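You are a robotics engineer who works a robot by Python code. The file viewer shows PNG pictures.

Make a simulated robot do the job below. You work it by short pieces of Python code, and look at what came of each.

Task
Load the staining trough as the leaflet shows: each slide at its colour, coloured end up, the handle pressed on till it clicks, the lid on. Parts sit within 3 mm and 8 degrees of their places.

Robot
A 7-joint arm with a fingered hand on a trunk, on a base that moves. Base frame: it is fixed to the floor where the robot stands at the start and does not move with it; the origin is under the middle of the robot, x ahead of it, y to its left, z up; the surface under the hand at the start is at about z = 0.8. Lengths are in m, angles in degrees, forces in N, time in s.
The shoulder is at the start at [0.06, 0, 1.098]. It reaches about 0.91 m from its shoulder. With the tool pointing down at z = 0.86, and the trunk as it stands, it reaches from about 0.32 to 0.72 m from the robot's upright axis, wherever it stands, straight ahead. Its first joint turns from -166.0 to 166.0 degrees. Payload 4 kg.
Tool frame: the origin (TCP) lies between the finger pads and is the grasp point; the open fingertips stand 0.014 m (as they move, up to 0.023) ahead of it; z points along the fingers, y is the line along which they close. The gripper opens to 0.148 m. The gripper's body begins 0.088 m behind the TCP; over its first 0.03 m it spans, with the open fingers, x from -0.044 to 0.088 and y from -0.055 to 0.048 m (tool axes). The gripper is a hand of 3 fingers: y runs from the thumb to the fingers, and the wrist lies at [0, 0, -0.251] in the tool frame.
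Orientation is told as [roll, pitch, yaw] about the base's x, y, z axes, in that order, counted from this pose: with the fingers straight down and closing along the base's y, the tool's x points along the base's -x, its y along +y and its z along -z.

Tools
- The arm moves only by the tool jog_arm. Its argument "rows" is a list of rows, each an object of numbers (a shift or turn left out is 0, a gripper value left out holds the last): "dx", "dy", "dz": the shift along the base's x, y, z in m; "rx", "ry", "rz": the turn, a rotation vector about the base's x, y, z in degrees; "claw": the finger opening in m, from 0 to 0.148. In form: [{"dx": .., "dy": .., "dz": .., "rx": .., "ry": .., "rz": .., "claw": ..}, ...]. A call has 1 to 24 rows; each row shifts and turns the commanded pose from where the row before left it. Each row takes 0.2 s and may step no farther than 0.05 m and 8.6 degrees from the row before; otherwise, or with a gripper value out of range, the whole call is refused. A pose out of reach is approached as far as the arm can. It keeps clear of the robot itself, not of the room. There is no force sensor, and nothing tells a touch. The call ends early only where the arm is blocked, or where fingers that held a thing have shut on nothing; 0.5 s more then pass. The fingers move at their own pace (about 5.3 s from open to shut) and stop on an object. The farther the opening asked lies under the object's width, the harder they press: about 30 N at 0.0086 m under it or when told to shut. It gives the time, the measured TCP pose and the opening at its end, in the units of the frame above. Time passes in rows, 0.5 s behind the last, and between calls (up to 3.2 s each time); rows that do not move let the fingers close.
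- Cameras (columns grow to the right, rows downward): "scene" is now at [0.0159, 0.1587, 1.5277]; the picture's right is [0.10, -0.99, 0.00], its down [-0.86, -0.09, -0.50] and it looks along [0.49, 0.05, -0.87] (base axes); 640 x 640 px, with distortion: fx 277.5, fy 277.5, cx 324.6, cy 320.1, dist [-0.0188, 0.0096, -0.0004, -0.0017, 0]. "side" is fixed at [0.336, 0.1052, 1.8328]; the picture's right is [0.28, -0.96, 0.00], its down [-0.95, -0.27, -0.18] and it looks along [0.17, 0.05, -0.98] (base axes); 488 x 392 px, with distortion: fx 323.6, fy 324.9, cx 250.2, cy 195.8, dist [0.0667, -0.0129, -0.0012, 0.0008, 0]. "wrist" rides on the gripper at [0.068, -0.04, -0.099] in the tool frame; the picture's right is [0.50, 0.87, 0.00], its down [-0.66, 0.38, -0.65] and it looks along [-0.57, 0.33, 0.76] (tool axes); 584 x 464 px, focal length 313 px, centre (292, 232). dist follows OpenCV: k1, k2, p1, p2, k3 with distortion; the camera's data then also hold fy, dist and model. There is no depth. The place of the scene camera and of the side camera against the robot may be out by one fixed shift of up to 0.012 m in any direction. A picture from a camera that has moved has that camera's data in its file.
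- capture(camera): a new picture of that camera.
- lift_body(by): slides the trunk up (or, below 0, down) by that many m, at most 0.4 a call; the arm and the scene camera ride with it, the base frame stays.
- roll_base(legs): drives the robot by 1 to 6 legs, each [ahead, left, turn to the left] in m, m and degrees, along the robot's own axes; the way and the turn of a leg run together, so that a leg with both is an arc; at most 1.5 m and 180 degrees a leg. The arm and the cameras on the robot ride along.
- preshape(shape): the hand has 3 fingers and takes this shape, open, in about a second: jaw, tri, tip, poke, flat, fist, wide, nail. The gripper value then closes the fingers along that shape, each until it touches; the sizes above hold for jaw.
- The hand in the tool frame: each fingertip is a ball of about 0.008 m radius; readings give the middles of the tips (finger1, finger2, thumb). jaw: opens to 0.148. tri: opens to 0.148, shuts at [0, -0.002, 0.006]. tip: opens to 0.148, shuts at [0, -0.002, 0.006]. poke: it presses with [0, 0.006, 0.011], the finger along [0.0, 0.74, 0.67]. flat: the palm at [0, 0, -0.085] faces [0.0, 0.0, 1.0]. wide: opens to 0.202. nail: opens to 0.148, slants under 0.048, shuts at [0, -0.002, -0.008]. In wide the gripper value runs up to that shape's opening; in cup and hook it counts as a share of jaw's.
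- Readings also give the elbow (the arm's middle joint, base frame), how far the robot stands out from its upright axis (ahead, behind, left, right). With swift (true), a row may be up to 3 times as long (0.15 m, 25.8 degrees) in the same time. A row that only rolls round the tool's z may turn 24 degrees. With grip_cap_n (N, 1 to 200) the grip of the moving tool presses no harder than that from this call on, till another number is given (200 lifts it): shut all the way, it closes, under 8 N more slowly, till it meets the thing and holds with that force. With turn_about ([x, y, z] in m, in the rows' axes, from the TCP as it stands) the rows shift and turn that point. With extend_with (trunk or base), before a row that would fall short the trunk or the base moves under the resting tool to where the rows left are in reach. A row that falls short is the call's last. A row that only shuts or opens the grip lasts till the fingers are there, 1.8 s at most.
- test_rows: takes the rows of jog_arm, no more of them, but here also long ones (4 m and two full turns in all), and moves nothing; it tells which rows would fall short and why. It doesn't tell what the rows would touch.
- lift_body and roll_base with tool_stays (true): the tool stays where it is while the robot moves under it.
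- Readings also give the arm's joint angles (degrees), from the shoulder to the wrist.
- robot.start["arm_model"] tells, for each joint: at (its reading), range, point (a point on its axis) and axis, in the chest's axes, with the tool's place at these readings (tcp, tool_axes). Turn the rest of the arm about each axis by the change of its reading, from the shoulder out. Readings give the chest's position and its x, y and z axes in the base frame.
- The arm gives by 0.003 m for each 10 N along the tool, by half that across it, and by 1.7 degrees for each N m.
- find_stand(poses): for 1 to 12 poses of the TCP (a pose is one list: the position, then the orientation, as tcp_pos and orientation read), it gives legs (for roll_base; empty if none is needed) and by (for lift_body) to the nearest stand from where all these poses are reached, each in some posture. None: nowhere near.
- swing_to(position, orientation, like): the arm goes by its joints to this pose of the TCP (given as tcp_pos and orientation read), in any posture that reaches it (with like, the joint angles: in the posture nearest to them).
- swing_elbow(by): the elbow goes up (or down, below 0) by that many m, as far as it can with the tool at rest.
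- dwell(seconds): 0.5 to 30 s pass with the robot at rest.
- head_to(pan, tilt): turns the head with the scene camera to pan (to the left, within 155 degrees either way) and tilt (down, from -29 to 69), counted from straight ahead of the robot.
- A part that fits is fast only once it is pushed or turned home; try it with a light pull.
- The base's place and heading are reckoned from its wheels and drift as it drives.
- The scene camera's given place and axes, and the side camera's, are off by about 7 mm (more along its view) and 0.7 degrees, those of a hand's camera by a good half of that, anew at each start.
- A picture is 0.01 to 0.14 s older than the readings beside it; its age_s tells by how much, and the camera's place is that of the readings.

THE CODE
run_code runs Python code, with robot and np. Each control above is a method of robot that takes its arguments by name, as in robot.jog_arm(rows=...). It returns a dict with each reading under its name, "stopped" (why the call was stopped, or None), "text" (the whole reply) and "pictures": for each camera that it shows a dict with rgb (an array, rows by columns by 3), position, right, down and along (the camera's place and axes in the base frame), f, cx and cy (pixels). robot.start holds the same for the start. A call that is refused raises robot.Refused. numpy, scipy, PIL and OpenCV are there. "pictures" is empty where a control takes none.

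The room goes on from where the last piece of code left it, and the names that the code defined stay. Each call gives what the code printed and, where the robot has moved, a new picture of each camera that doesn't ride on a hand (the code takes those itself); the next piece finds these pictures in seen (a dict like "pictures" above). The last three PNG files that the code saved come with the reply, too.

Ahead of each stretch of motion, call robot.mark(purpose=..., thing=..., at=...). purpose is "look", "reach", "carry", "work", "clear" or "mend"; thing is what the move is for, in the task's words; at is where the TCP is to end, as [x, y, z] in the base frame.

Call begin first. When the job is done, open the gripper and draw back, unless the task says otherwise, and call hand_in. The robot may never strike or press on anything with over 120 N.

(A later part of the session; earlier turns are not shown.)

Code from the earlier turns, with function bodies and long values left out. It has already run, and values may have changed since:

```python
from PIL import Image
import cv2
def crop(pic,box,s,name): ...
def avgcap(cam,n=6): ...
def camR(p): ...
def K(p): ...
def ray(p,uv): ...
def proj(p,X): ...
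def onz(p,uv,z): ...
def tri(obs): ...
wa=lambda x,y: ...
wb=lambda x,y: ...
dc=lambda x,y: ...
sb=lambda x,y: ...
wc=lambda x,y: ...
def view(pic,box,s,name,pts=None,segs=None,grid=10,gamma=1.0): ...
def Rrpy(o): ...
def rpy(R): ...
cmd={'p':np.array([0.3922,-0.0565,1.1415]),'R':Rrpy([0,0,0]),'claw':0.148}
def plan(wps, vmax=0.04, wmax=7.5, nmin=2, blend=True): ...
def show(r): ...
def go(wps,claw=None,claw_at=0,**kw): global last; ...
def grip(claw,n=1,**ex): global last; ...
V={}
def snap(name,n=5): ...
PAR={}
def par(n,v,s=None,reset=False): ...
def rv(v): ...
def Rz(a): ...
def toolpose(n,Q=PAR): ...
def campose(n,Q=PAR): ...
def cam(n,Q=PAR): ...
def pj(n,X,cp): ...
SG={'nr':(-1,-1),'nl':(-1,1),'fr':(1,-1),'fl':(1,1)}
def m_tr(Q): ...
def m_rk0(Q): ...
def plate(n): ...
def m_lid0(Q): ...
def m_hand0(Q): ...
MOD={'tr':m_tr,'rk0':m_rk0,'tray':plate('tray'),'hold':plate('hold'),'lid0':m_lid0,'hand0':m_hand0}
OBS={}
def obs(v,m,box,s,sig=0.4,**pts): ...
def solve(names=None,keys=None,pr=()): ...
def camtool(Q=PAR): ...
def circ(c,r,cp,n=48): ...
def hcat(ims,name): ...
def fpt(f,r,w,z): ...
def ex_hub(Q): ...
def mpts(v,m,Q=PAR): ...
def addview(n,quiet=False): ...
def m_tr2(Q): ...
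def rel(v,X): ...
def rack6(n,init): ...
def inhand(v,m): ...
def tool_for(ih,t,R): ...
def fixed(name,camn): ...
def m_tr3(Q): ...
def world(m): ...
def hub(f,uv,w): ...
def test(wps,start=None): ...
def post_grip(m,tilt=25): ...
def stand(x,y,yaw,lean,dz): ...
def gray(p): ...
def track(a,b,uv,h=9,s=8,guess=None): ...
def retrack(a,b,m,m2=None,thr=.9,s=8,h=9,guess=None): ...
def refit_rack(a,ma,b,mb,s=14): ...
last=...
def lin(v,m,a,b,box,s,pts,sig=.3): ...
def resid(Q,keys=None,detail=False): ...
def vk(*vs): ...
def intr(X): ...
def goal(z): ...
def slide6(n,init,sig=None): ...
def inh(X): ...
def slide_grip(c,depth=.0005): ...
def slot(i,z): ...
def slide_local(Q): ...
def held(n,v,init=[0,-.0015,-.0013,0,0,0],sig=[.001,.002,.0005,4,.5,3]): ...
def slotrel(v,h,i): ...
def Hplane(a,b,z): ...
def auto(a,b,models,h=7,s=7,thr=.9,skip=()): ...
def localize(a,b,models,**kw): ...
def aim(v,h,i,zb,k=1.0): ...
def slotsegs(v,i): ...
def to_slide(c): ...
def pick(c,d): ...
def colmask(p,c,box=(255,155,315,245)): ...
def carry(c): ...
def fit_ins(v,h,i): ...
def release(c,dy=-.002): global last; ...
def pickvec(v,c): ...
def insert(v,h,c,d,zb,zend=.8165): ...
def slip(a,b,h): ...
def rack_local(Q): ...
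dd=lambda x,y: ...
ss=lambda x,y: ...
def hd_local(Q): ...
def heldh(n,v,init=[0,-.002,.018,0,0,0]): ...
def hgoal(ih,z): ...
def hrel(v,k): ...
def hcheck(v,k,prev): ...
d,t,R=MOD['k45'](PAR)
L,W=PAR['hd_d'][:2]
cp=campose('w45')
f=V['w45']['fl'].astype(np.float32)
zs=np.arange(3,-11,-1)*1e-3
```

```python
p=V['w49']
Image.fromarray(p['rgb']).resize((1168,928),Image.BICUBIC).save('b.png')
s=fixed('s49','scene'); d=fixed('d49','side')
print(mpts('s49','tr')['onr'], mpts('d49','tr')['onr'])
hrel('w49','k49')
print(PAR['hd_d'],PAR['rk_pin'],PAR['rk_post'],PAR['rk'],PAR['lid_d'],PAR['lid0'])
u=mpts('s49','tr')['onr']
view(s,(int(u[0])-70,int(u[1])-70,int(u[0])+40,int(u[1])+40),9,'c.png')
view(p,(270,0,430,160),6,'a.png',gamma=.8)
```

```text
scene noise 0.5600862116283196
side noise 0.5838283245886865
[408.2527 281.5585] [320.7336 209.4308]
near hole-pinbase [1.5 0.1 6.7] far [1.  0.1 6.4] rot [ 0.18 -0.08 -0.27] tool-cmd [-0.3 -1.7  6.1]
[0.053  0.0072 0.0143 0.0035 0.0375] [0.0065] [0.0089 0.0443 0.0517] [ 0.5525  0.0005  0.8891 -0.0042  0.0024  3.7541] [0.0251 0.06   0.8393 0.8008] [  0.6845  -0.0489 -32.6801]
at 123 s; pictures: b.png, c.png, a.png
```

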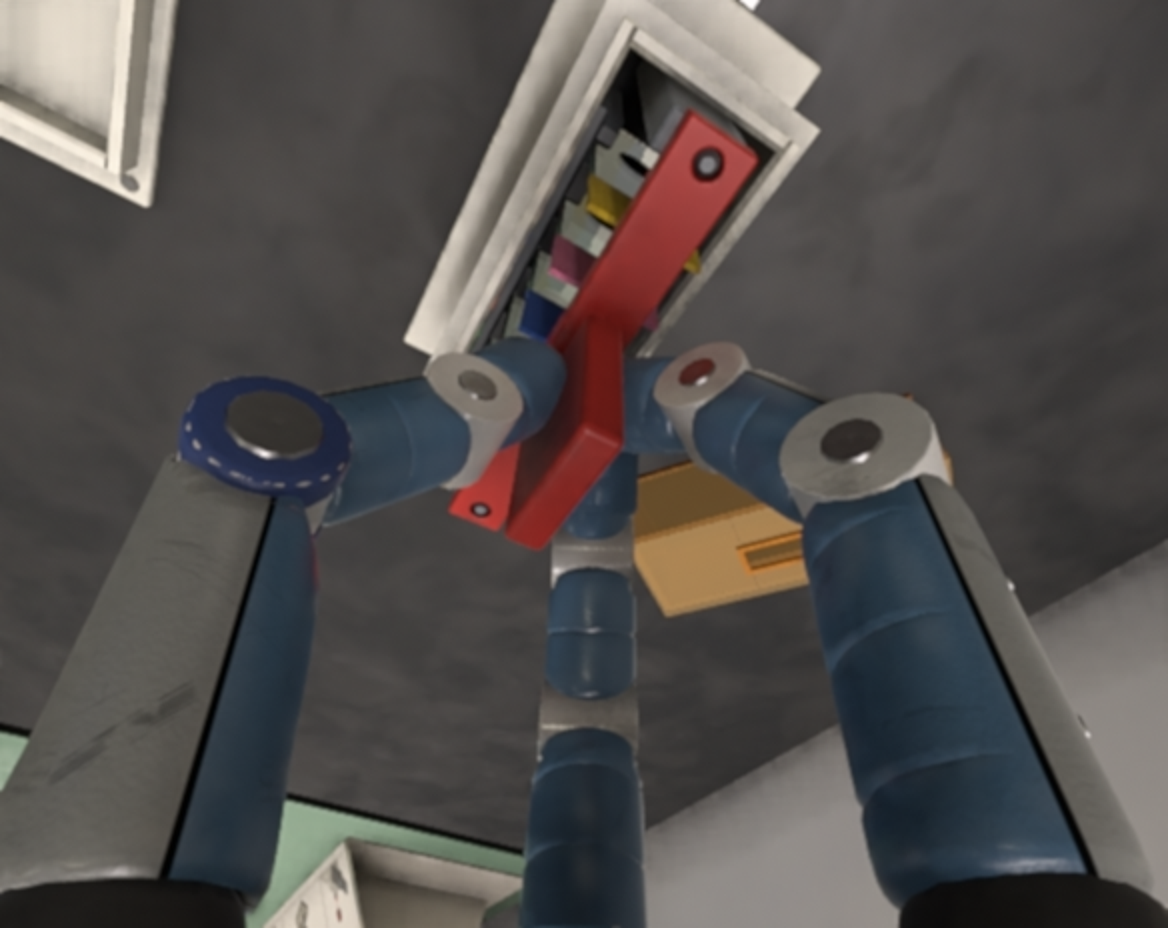

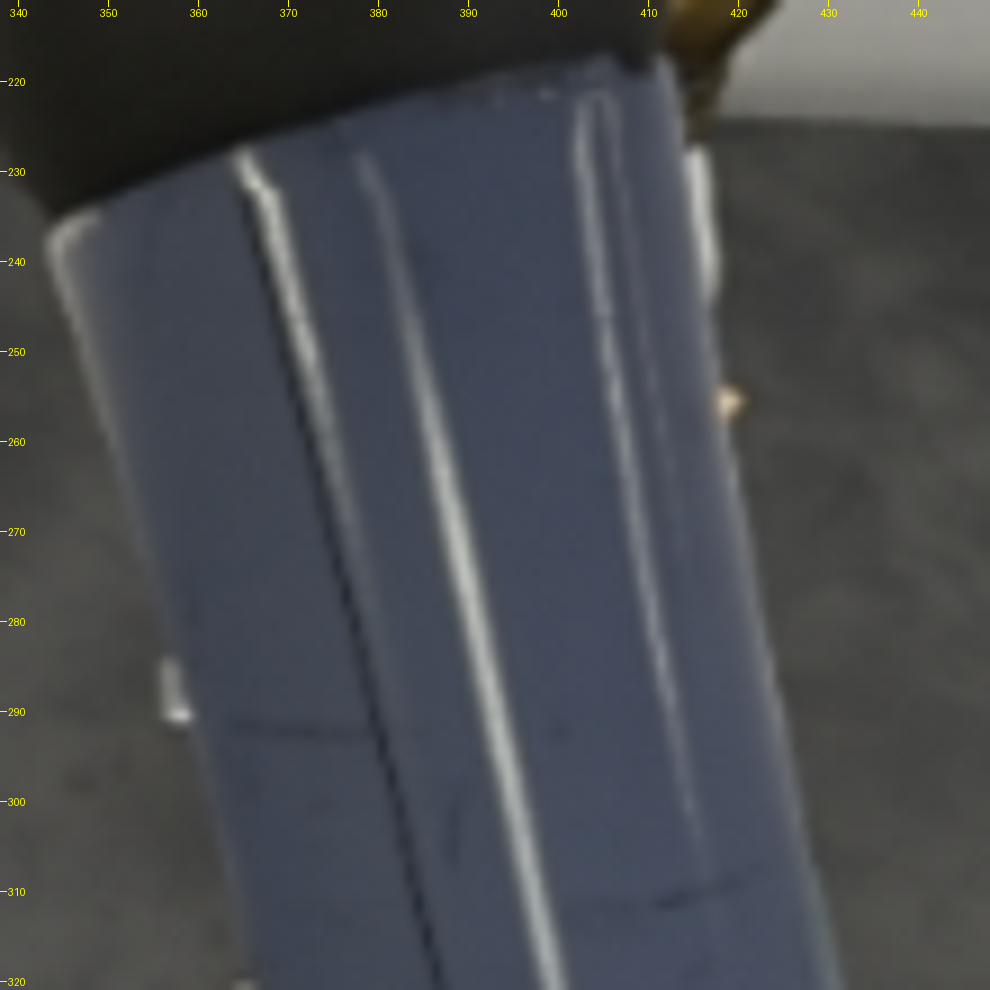

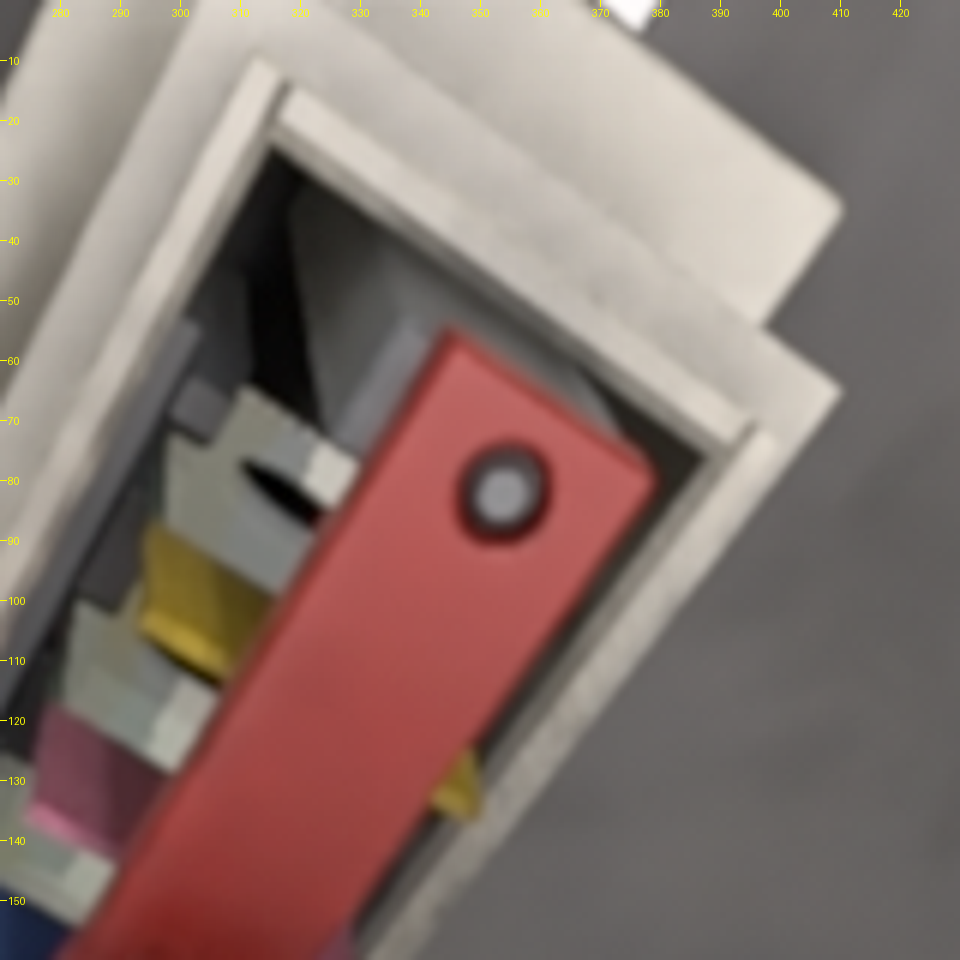

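```python
tgt=cmd['p']+[0,0,-0.003]
robot.mark(purpose='work',thing='handle',at=[float(x) for x in tgt])
go([(tgt,None,0.003)])
hcheck('w50','k50','w49')
```

```text
stopped None t 123.9 tcp [0.5554, -0.0005, 0.9108] [-2.1, -0.3, -86.8] cmd [0.5571 0.0015 0.9024] [ -2.36  -0.34 -86.96] open 0.0108 tips [[0.0048, 0.0068, 0.0029], [-0.0049, 0.0072, 0.0017], [0.0, -0.0107, 0.0048]] q [-32.3, 48.2, -48.4, 92.0, 39.1, 60.6, -31.0] chest [-0.0012, 0.0009, 1.0976]
w50 cam in cmd tool [ 0.067  -0.0416 -0.1084] first-last 1.27
w50 cam-cmd [-1.  -1.   9.1] read-cmd [-1.7 -2.   8.4] [ -2.21  -0.29 -86.81]
cost 12.5 18
cost 13.2 18
w50 [ 0.0004 -0.0011  0.004   0.1049 -0.0671  0.0944] [['bfl', 'lfl', 'onl', 'ifl', 'bnr'], ['sfr']]
w50 tr rms 0.65 mean [ 0.1  -0.24] worst ifl [ 0.32 -1.51]
w50 tray rms 0.17 mean [-0.19  0.14] worst sfr [-0.19  0.14]
cost 12.2 26
['hn', 'hf', 'bnr', 'bnl', 'bfr', 'bfl', 'tnr', 'tnl', 'tfl', 'tfr'] in hand change [ 0.3  0.  -1.7 -0.2  0.4 -0.2]
near hole-pinbase [1.6 0.  6.6] far [1.1 0.  6.3] rot [ 0.2  -0.01 -0.32] tool-cmd [-0.3 -1.8  8.3]
at 124 s; pictures: scene, side, a.png
```

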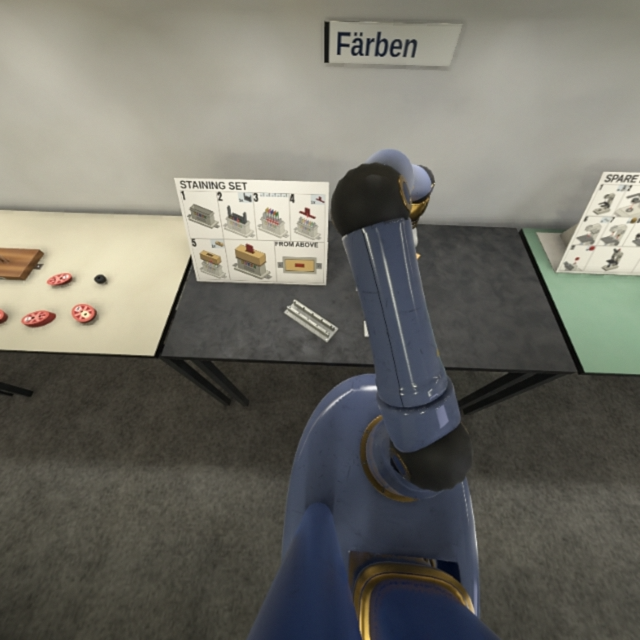

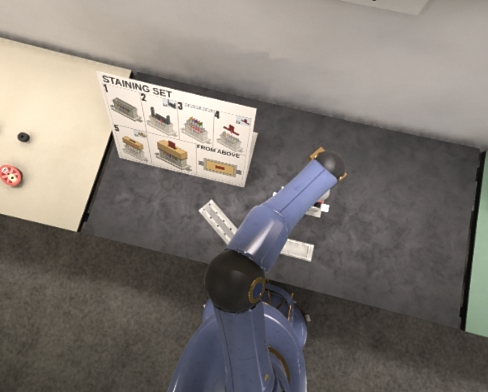

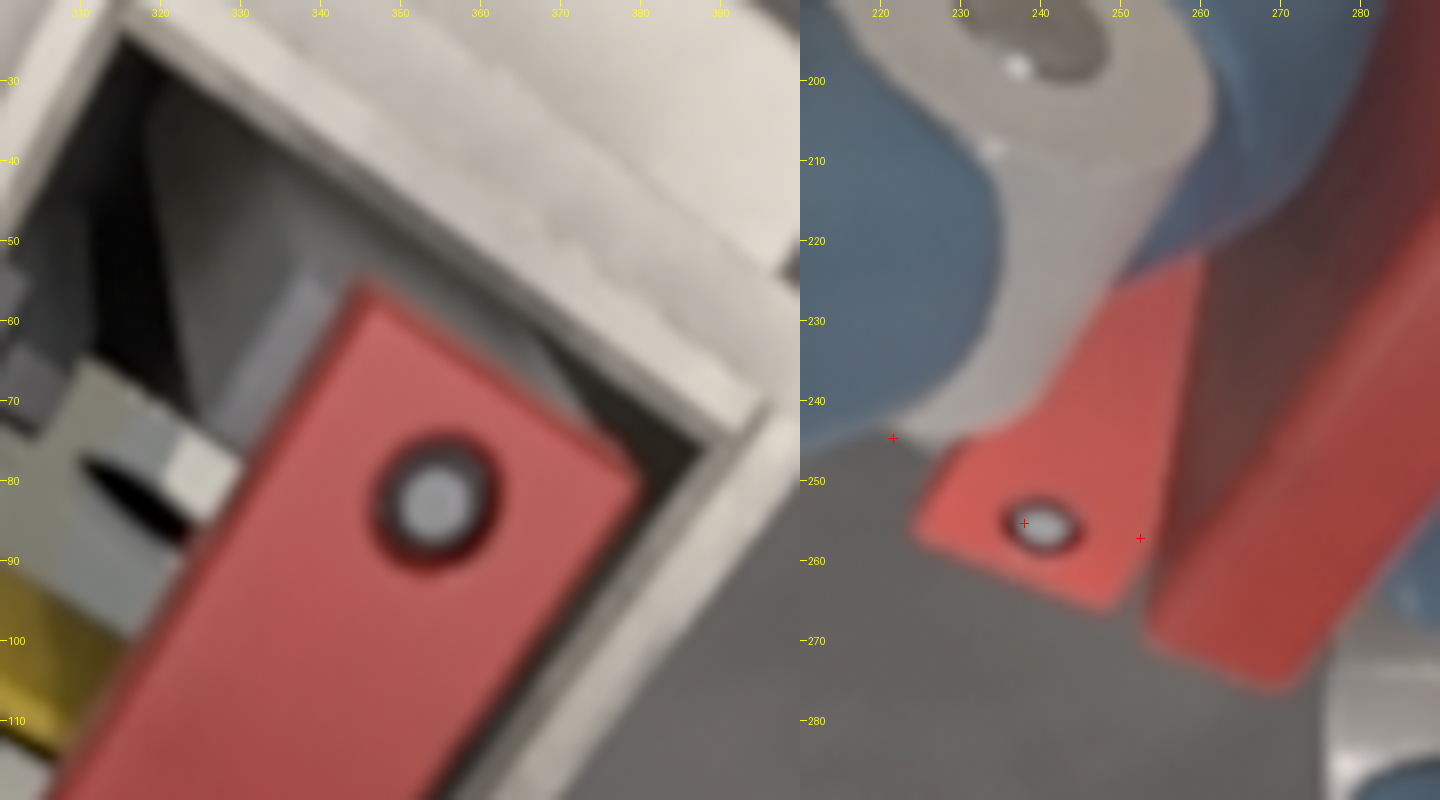

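```python
tgt=np.array([cmd['p'][0],cmd['p'][1],0.9170])
robot.mark(purpose='work',thing='handle (light pull to check the click)',at=[float(x) for x in tgt])
go([(tgt,None,0.004)])
hcheck('w51','k51','w50')
hcat([view(V['w50'],(260,20,400,180),5,'b.png',gamma=.8),view(V['w51'],(260,20,400,180),5,'b.png',gamma=.8)],'b.png')
```

```text
stopped None t 125.0 tcp [0.5568, 0.0004, 0.9151] [-2.4, -0.2, -86.7] cmd [0.5571 0.0015 0.917 ] [ -2.36  -0.34 -86.96] open 0.0102 tips [[0.0047, 0.0074, 0.0039], [-0.0056, 0.0074, 0.003], [0.0, -0.0107, 0.0048]] q [-32.6, 47.6, -48.6, 92.0, 38.4, 61.2, -30.6] chest [-0.0003, 0.0001, 1.0968]
w51 cam in cmd tool [ 0.0661 -0.0399 -0.0964] first-last 3.92
w51 cam-cmd [-0.1 -2.1 -2.9] read-cmd [-0.3 -1.1 -1.9] [ -2.39  -0.27 -86.78]
cost 5.3 18
cost 5.3 18
w51 [-0.0005 -0.0007 -0.0005  0.0409 -0.0781  0.0701] [['bfl', 'lfl', 'onl', 'ifl', 'bnr'], ['sfr']]
w51 tr rms 0.55 mean [ 0.11 -0.24] worst ifl [ 0.18 -1.42]
w51 tray rms 0.12 mean [-0.13  0.11] worst sfr [-0.13  0.11]
cost 10.0 26
['hn', 'hf', 'bnr', 'bnl', 'bfr', 'bfl', 'tnr', 'tnl', 'tfl', 'tfr'] in hand change [ 0.1  0.2 -0.5 -0.1  0.2 -0.2]
near hole-pinbase [1.4 0.1 9.8] far [1.  0.2 9.7] rot [ 0.01  0.08 -0.24] tool-cmd [-0.6 -1.5 -1.7]
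at 125 s; pictures: scene, side, a.png, b.png
```

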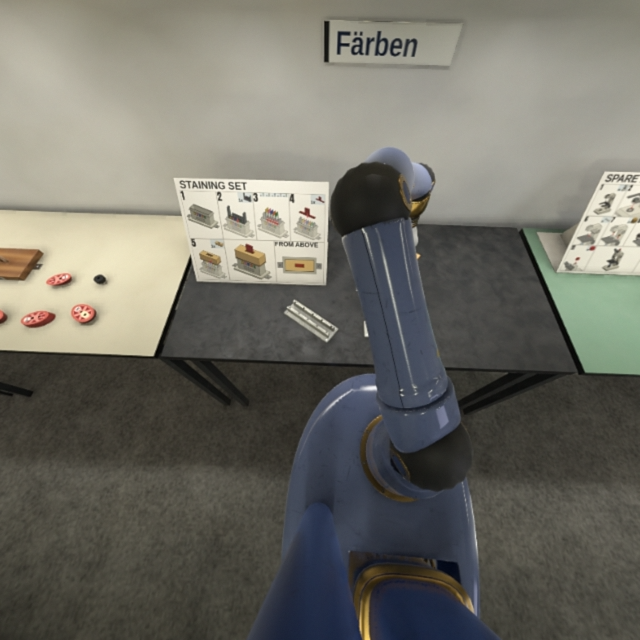

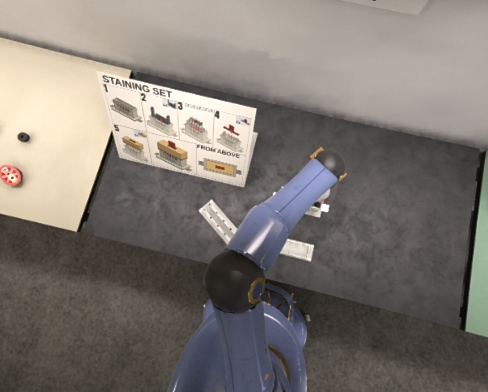

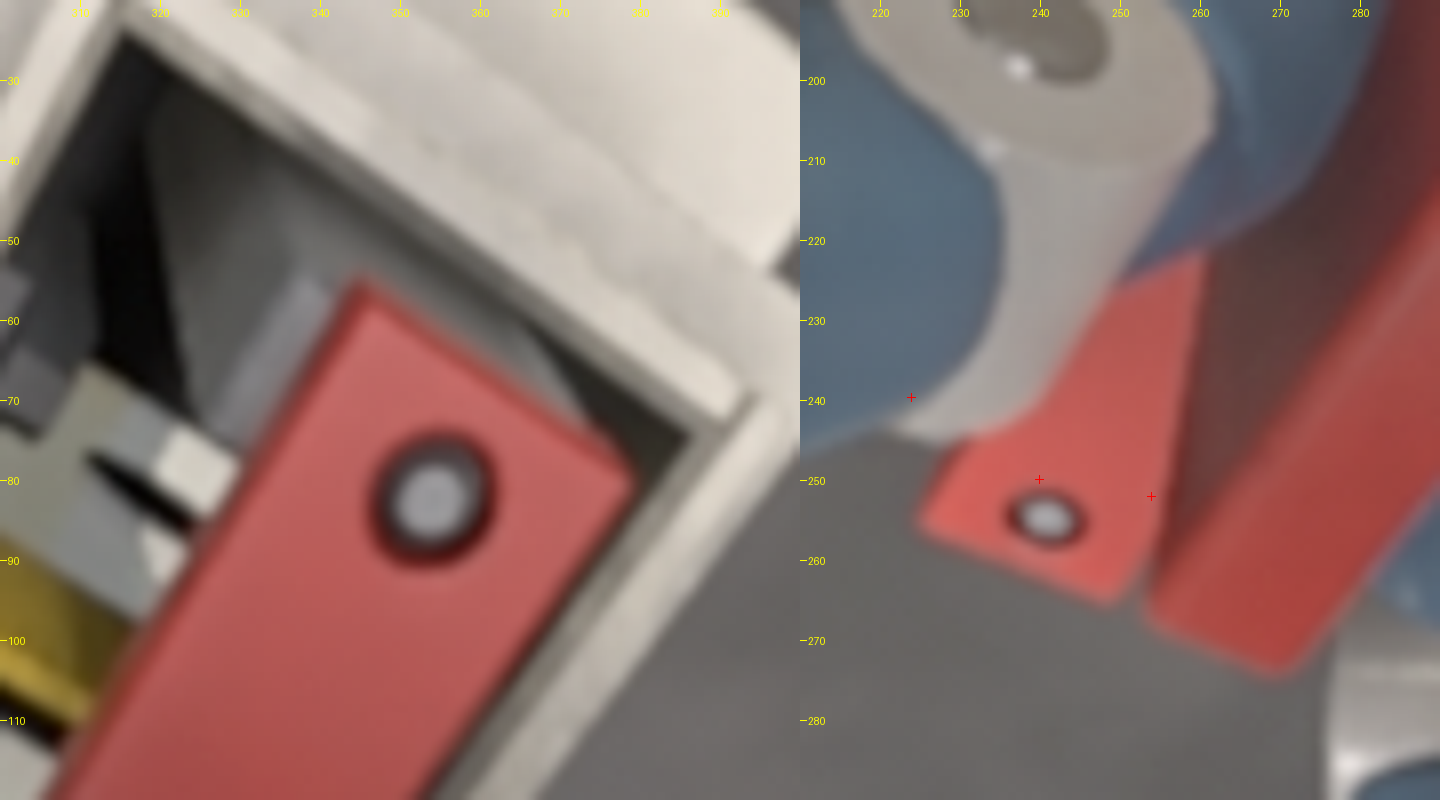

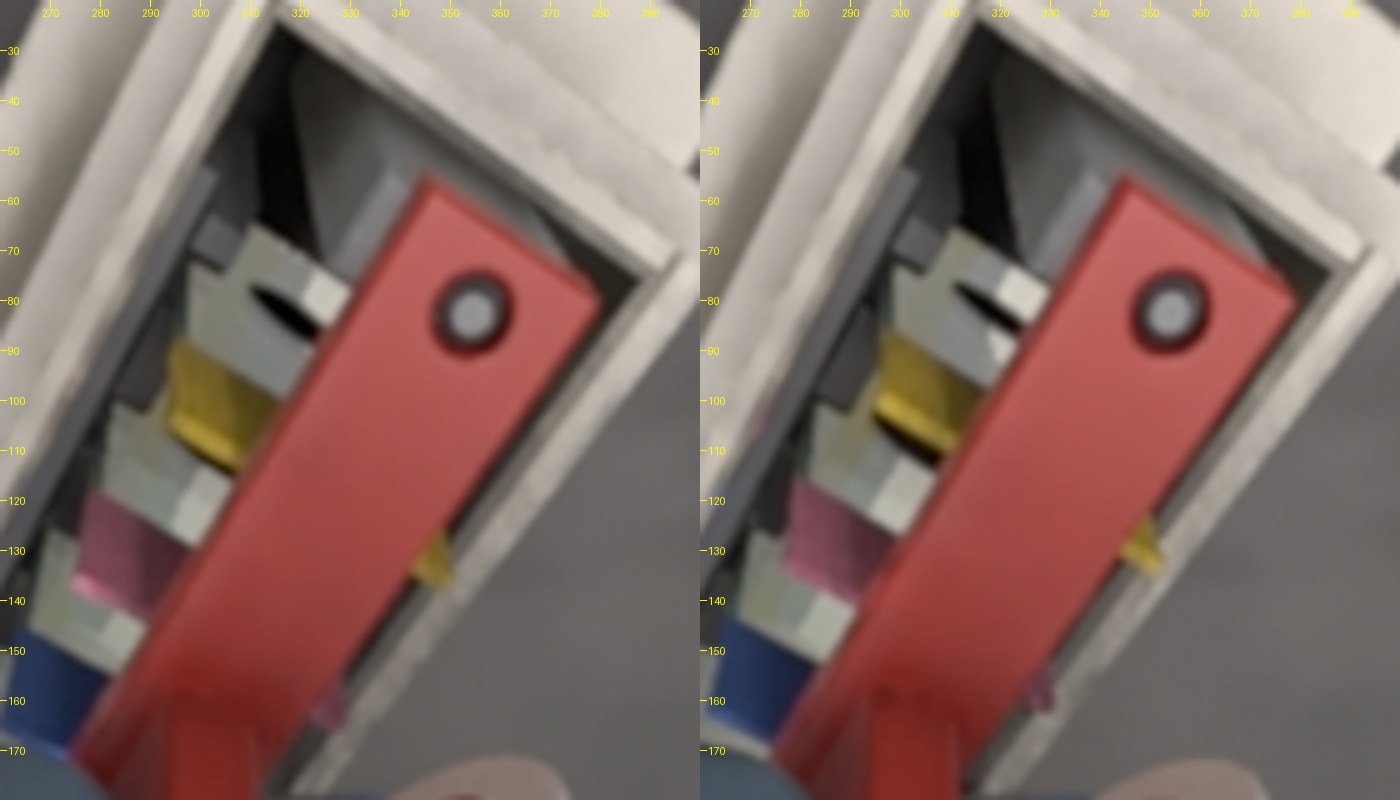

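```python
tgt=np.array([cmd['p'][0]-0.0007,cmd['p'][1],0.9125])
robot.mark(purpose='carry',thing='rack with handle, back down in the trough',at=[float(x) for x in tgt])
go([(tgt,[-2.36,-0.34,-87.3],0.0025)])
hcheck('w52','k52','w51')
test([([0.557,0.0015,0.957],[0,0,-87]),([0.693,-0.0545,0.885],[0,0,-122.7]),([0.693,-0.0545,0.830],[0,0,-122.7])])
```

```text
stopped None t 125.8 tcp [0.555, -0.0003, 0.9117] [-2.4, -0.3, -87.2] cmd [0.5564 0.0015 0.9125] [ -2.36  -0.34 -87.3 ] open 0.0101 tips [[0.0047, 0.0074, 0.0039], [-0.0056, 0.0074, 0.003], [0.0, -0.0107, 0.0048]] q [-32.6, 47.7, -48.6, 92.4, 38.6, 60.7, -30.3] chest [-0.0004, 0.0001, 1.097]
w52 cam in cmd tool [ 0.0661 -0.0412 -0.1001] first-last 6.55
w52 cam-cmd [-1.5 -2.3  0.8] read-cmd [-1.4 -1.8 -0.8] [ -2.37  -0.31 -87.26]
cost 5.5 18
cost 5.4 18
w52 [-0.0004 -0.0008  0.      0.0761 -0.0581  0.046 ] [['bfl', 'lfl', 'onl', 'ifl', 'bnr'], ['sfr']]
w52 tr rms 0.59 mean [ 0.12 -0.26] worst ifl [ 0.5  -1.48]
w52 tray rms 0.11 mean [-0.15  0.  ] worst sfr [-0.15  0.  ]
cost 9.5 26
['hn', 'hf', 'bnr', 'bnl', 'bfr', 'bfl', 'tnr', 'tnl', 'tfl', 'tfr'] in hand change [ 0.1  0.3 -0.6  0.2  0.4 -0.1]
near hole-pinbase [0.6 0.  7.2] far [-0.5  0.1  6.9] rot [ 0.19 -0.25 -0.68] tool-cmd [-1.1 -1.8  0. ]
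every row is in reach
fingertips at the last pose, as now bent (base frame): [[0.701, -0.056, 0.824], [0.695, -0.064, 0.825], [0.683, -0.05, 0.823]]
at 126 s; pictures: scene, side, a.png
```

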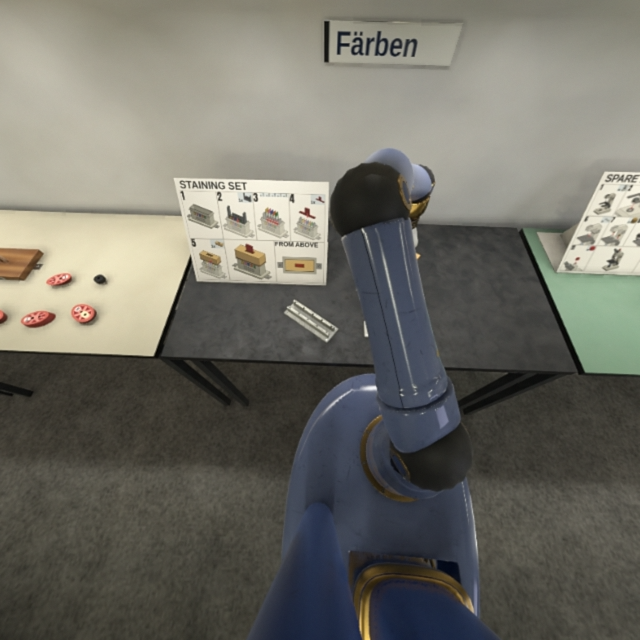

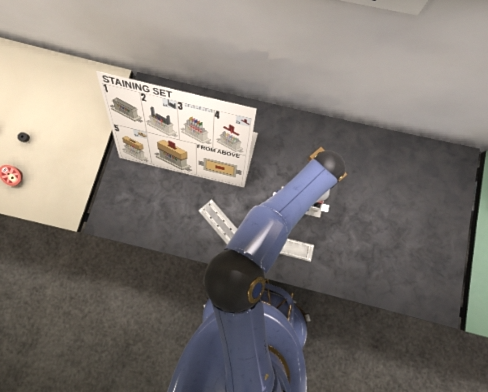

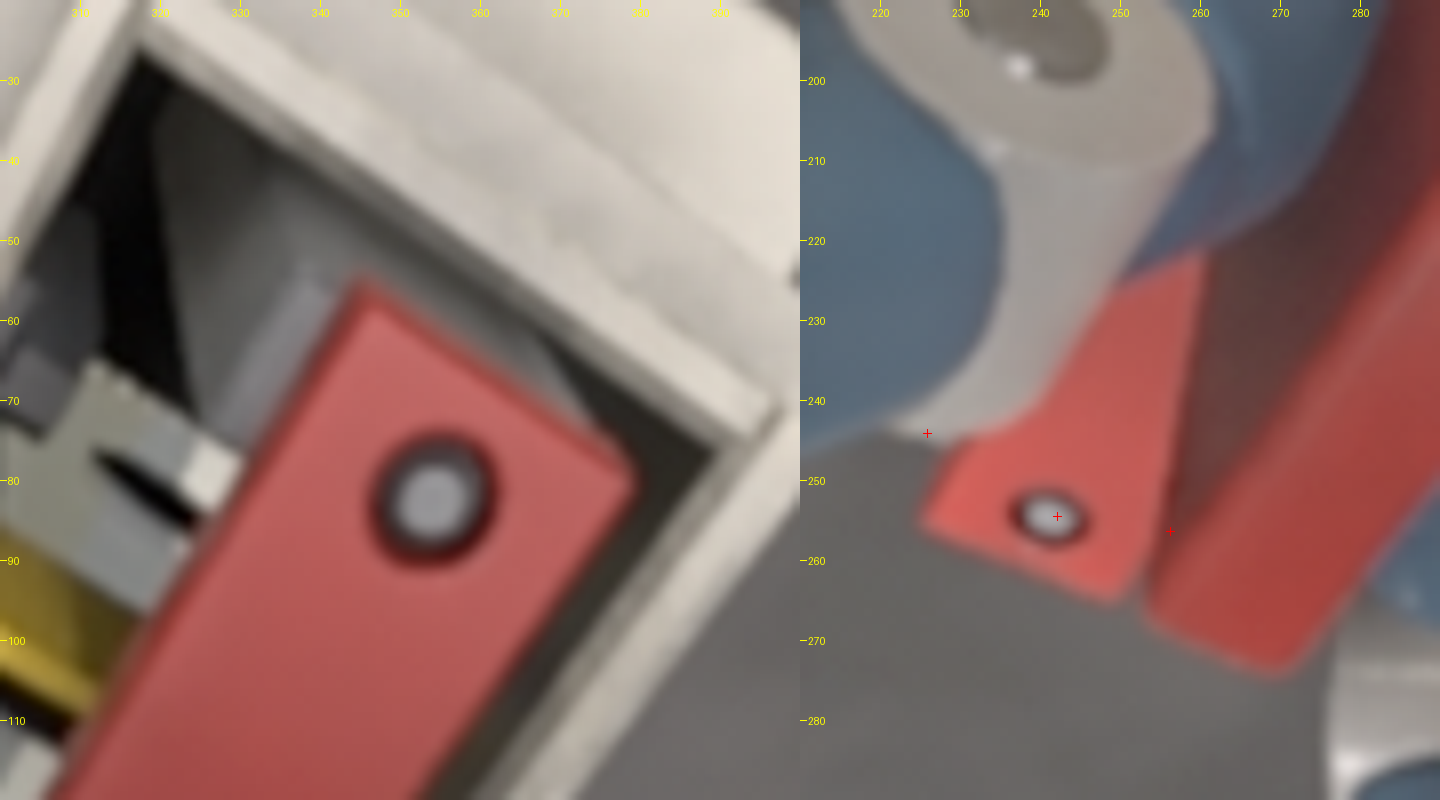

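```python
up=np.array([cmd['p'][0],cmd['p'][1],0.958])
robot.mark(purpose='clear',thing='handle',at=[float(x) for x in up])
grip(0.028)
go([(up,None,0.02)],claw=0.05)
p=snap('w53'); addview('w53')
hov=[0.6935,-0.0535,0.875]
robot.mark(purpose='reach',thing='lid',at=[0.6935,-0.0535,0.833])
go([([0.635,-0.03,0.956],[-1,0,-108],0.025),([0.68,-0.048,0.915],[0,0,-120],0.02),(hov,[0,0,-122.7],0.018)],claw=0.10)
q=snap('w54'); addview('w54')
view(p,(0,0,584,464),2,'a.png',grid=50)
view(q,(0,0,584,464),2,'b.png',grid=50,pts=list(mpts('w54','lid0').values()))
```

```text
stopped None t 127.3 tcp [0.555, -0.0004, 0.9113] [-2.4, -0.3, -87.2] cmd [0.5564 0.0015 0.9125] [ -2.36  -0.34 -87.3 ] open 0.0275 tips [[0.0179, 0.011, 0.0061], [-0.0178, 0.0112, 0.0066], [0.0005, -0.022, 0.0059]] q [-32.6, 47.7, -48.5, 92.4, 38.6, 60.7, -30.3] chest [-0.0003, 0.0001, 1.097]
stopped None t 128.6 tcp [0.5555, -0.0013, 0.9557] [-2.4, -0.3, -87.2] cmd [0.5564 0.0015 0.958 ] [ -2.36  -0.34 -87.3 ] open 0.0502 tips [[0.028, 0.0163, 0.006], [-0.0287, 0.0169, 0.006], [-0.0003, -0.0325, 0.0054]] q [-33.4, 44.0, -50.5, 90.1, 35.2, 65.6, -28.1] chest [-0.0002, 0.0001, 1.097]
w53 cam in cmd tool [ 0.0657 -0.0402 -0.0962] first-last 3.89
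w53 cam-cmd [-0.8 -2.7 -3.2] read-cmd [-0.9 -2.8 -2.3] [ -2.41  -0.31 -87.26]
stopped None t 131.2 tcp [0.6912, -0.0561, 0.8731] [0.0, 0.1, -122.6] cmd [ 0.6935 -0.0535  0.875 ] [   0.     0.  -122.7] open 0.0988 tips [[0.0499, 0.0286, 0.0065], [-0.0503, 0.0286, 0.0062], [0.0003, -0.0581, 0.0062]] q [-12.0, 71.6, -48.2, 47.4, 47.1, 75.4, 9.9] chest [-0.0003, 0.0001, 1.0972]
w54 cam in cmd tool [ 0.0656 -0.0401 -0.0976] first-last 7.02
w54 cam-cmd [-1.5 -1.6 -2. ] read-cmd [-2.3 -2.6 -1.9] [  -0.03    0.1  -122.56]
at 131 s; pictures: scene, side, a.png, b.png
```

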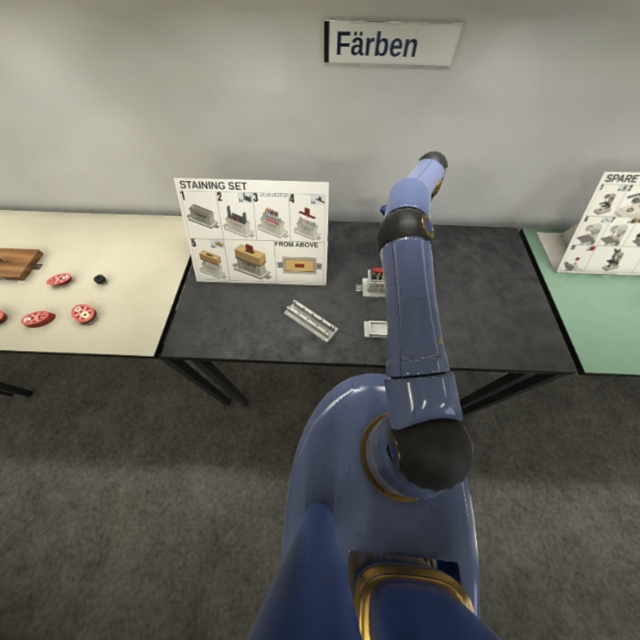

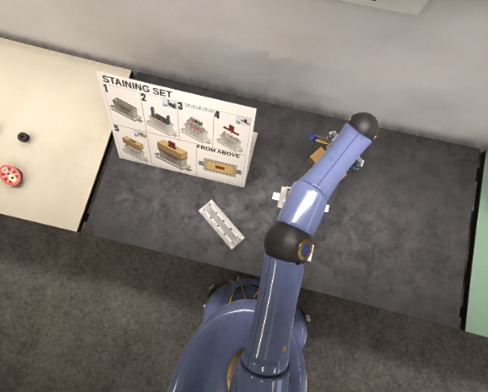

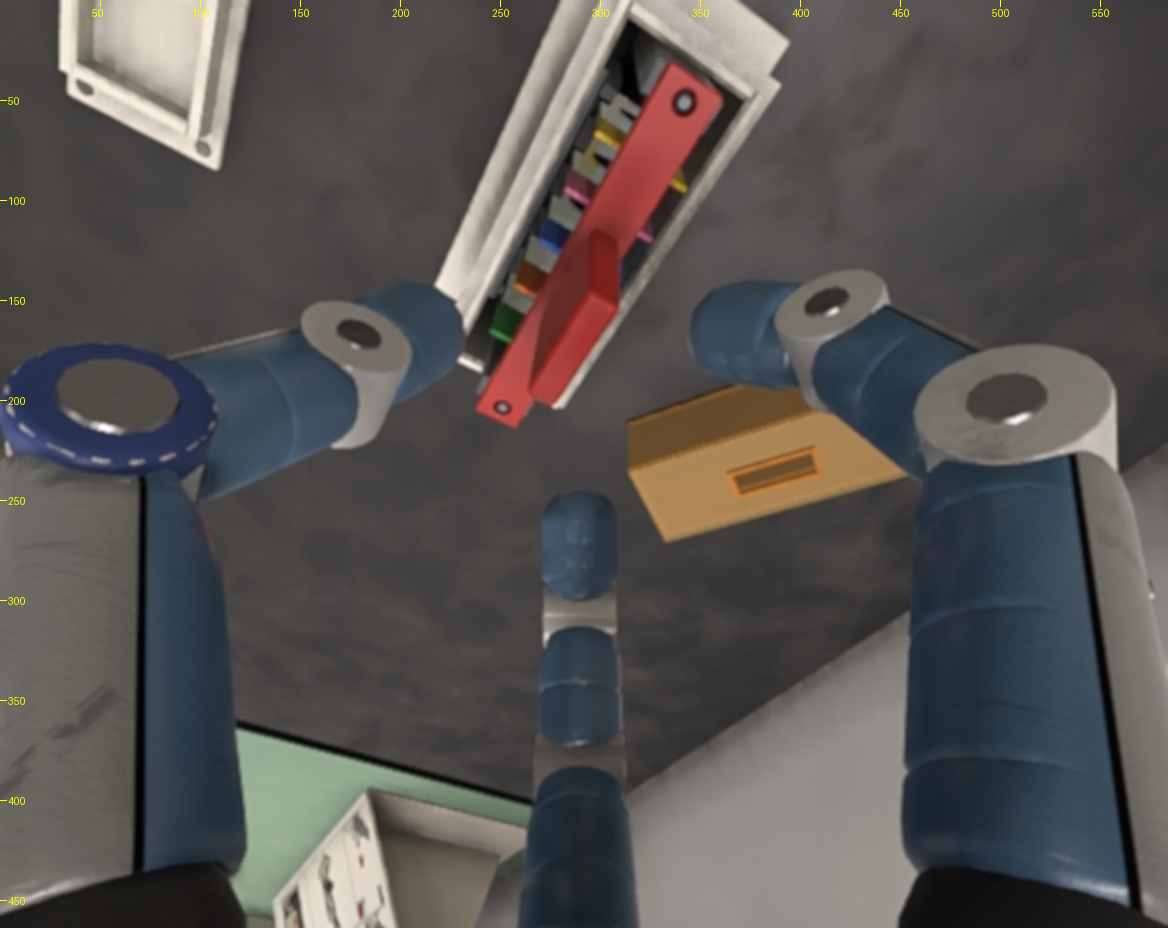

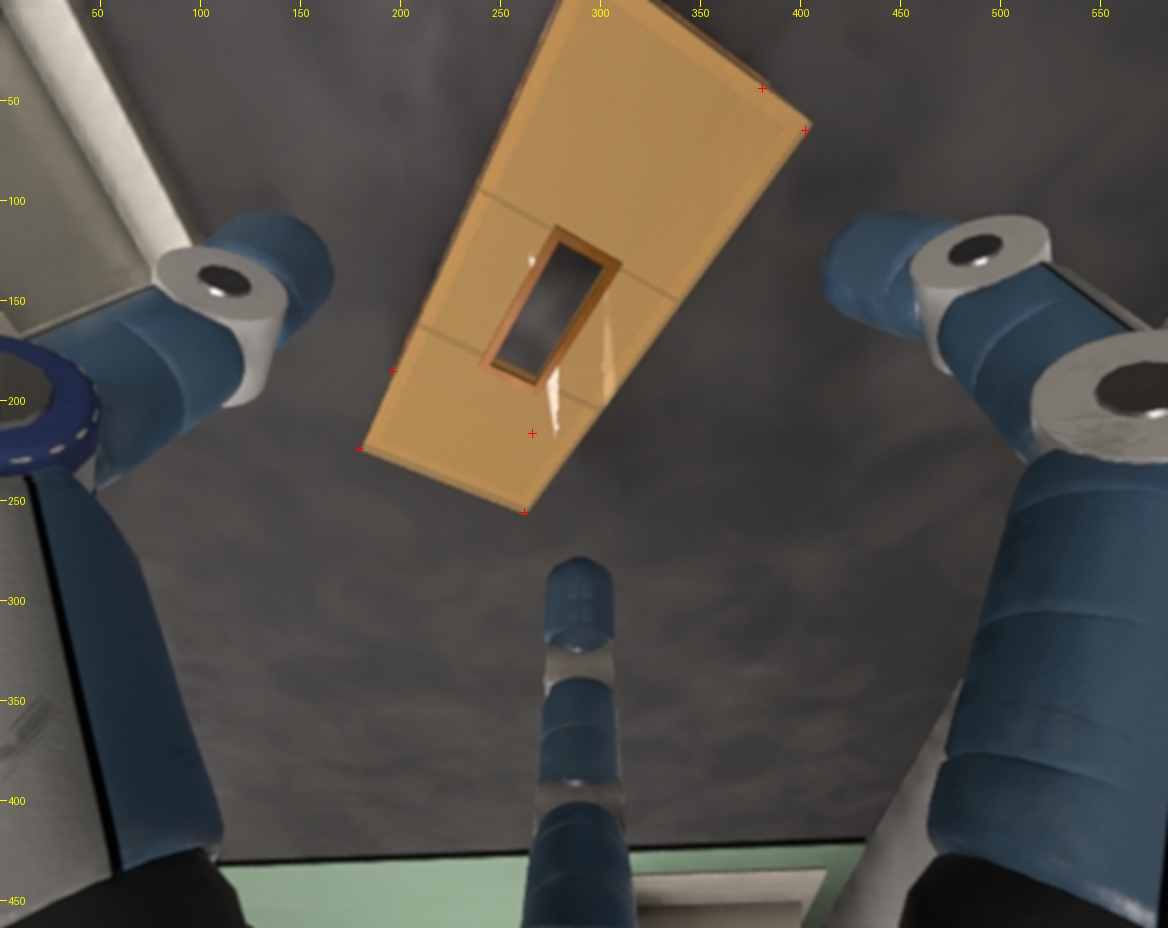

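```python
print({k:v.round(1) for k,v in mpts('w54','lid0').items()}); print({k:v.round(1) for k,v in mpts('w53','lid0').items()}); print(SG)
print([k for k in OBS if k[1]=='lid0'])
hcat([view(q,(360,25,420,85),10,'a.png'),view(q,(170,205,280,265),10,'a.png')],'a.png')
view(q,(225,100,325,205),9,'b.png')
view(p,(305,180,465,280),9,'c.png')
```

```text
{'nr': array([180. , 224.3]), 'bnr': array([196.1, 185.8]), 'nl': array([288.3, -19.2]), 'bnl': array([288.9, -24.1]), 'fr': array([262.4, 256.5]), 'bfr': array([266.3, 216.6]), 'fl': array([402.9,  65.3]), 'bfl': array([381. ,  44.3])}
{'nr': array([313.9, 235.8]), 'bnr': array([313.3, 210.6]), 'nl': array([454.1, 191.7]), 'bnl': array([438.6, 167.9]), 'fr': array([332.8, 270.7]), 'bfr': array([330.7, 244.6]), 'fl': array([460.8, 235.6]), 'bfl': array([446.1, 209.9])}
{'nr': (-1, -1), 'nl': (-1, 1), 'fr': (1, -1), 'fl': (1, 1)}
[('w1', 'lid0'), ('w0', 'lid0'), ('D0', 'lid0'), ('S0', 'lid0'), ('w2', 'lid0'), ('w5', 'lid0'), ('w9', 'lid0'), ('w13', 'lid0')]
at 131 s; pictures: a.png, b.png, c.png
```

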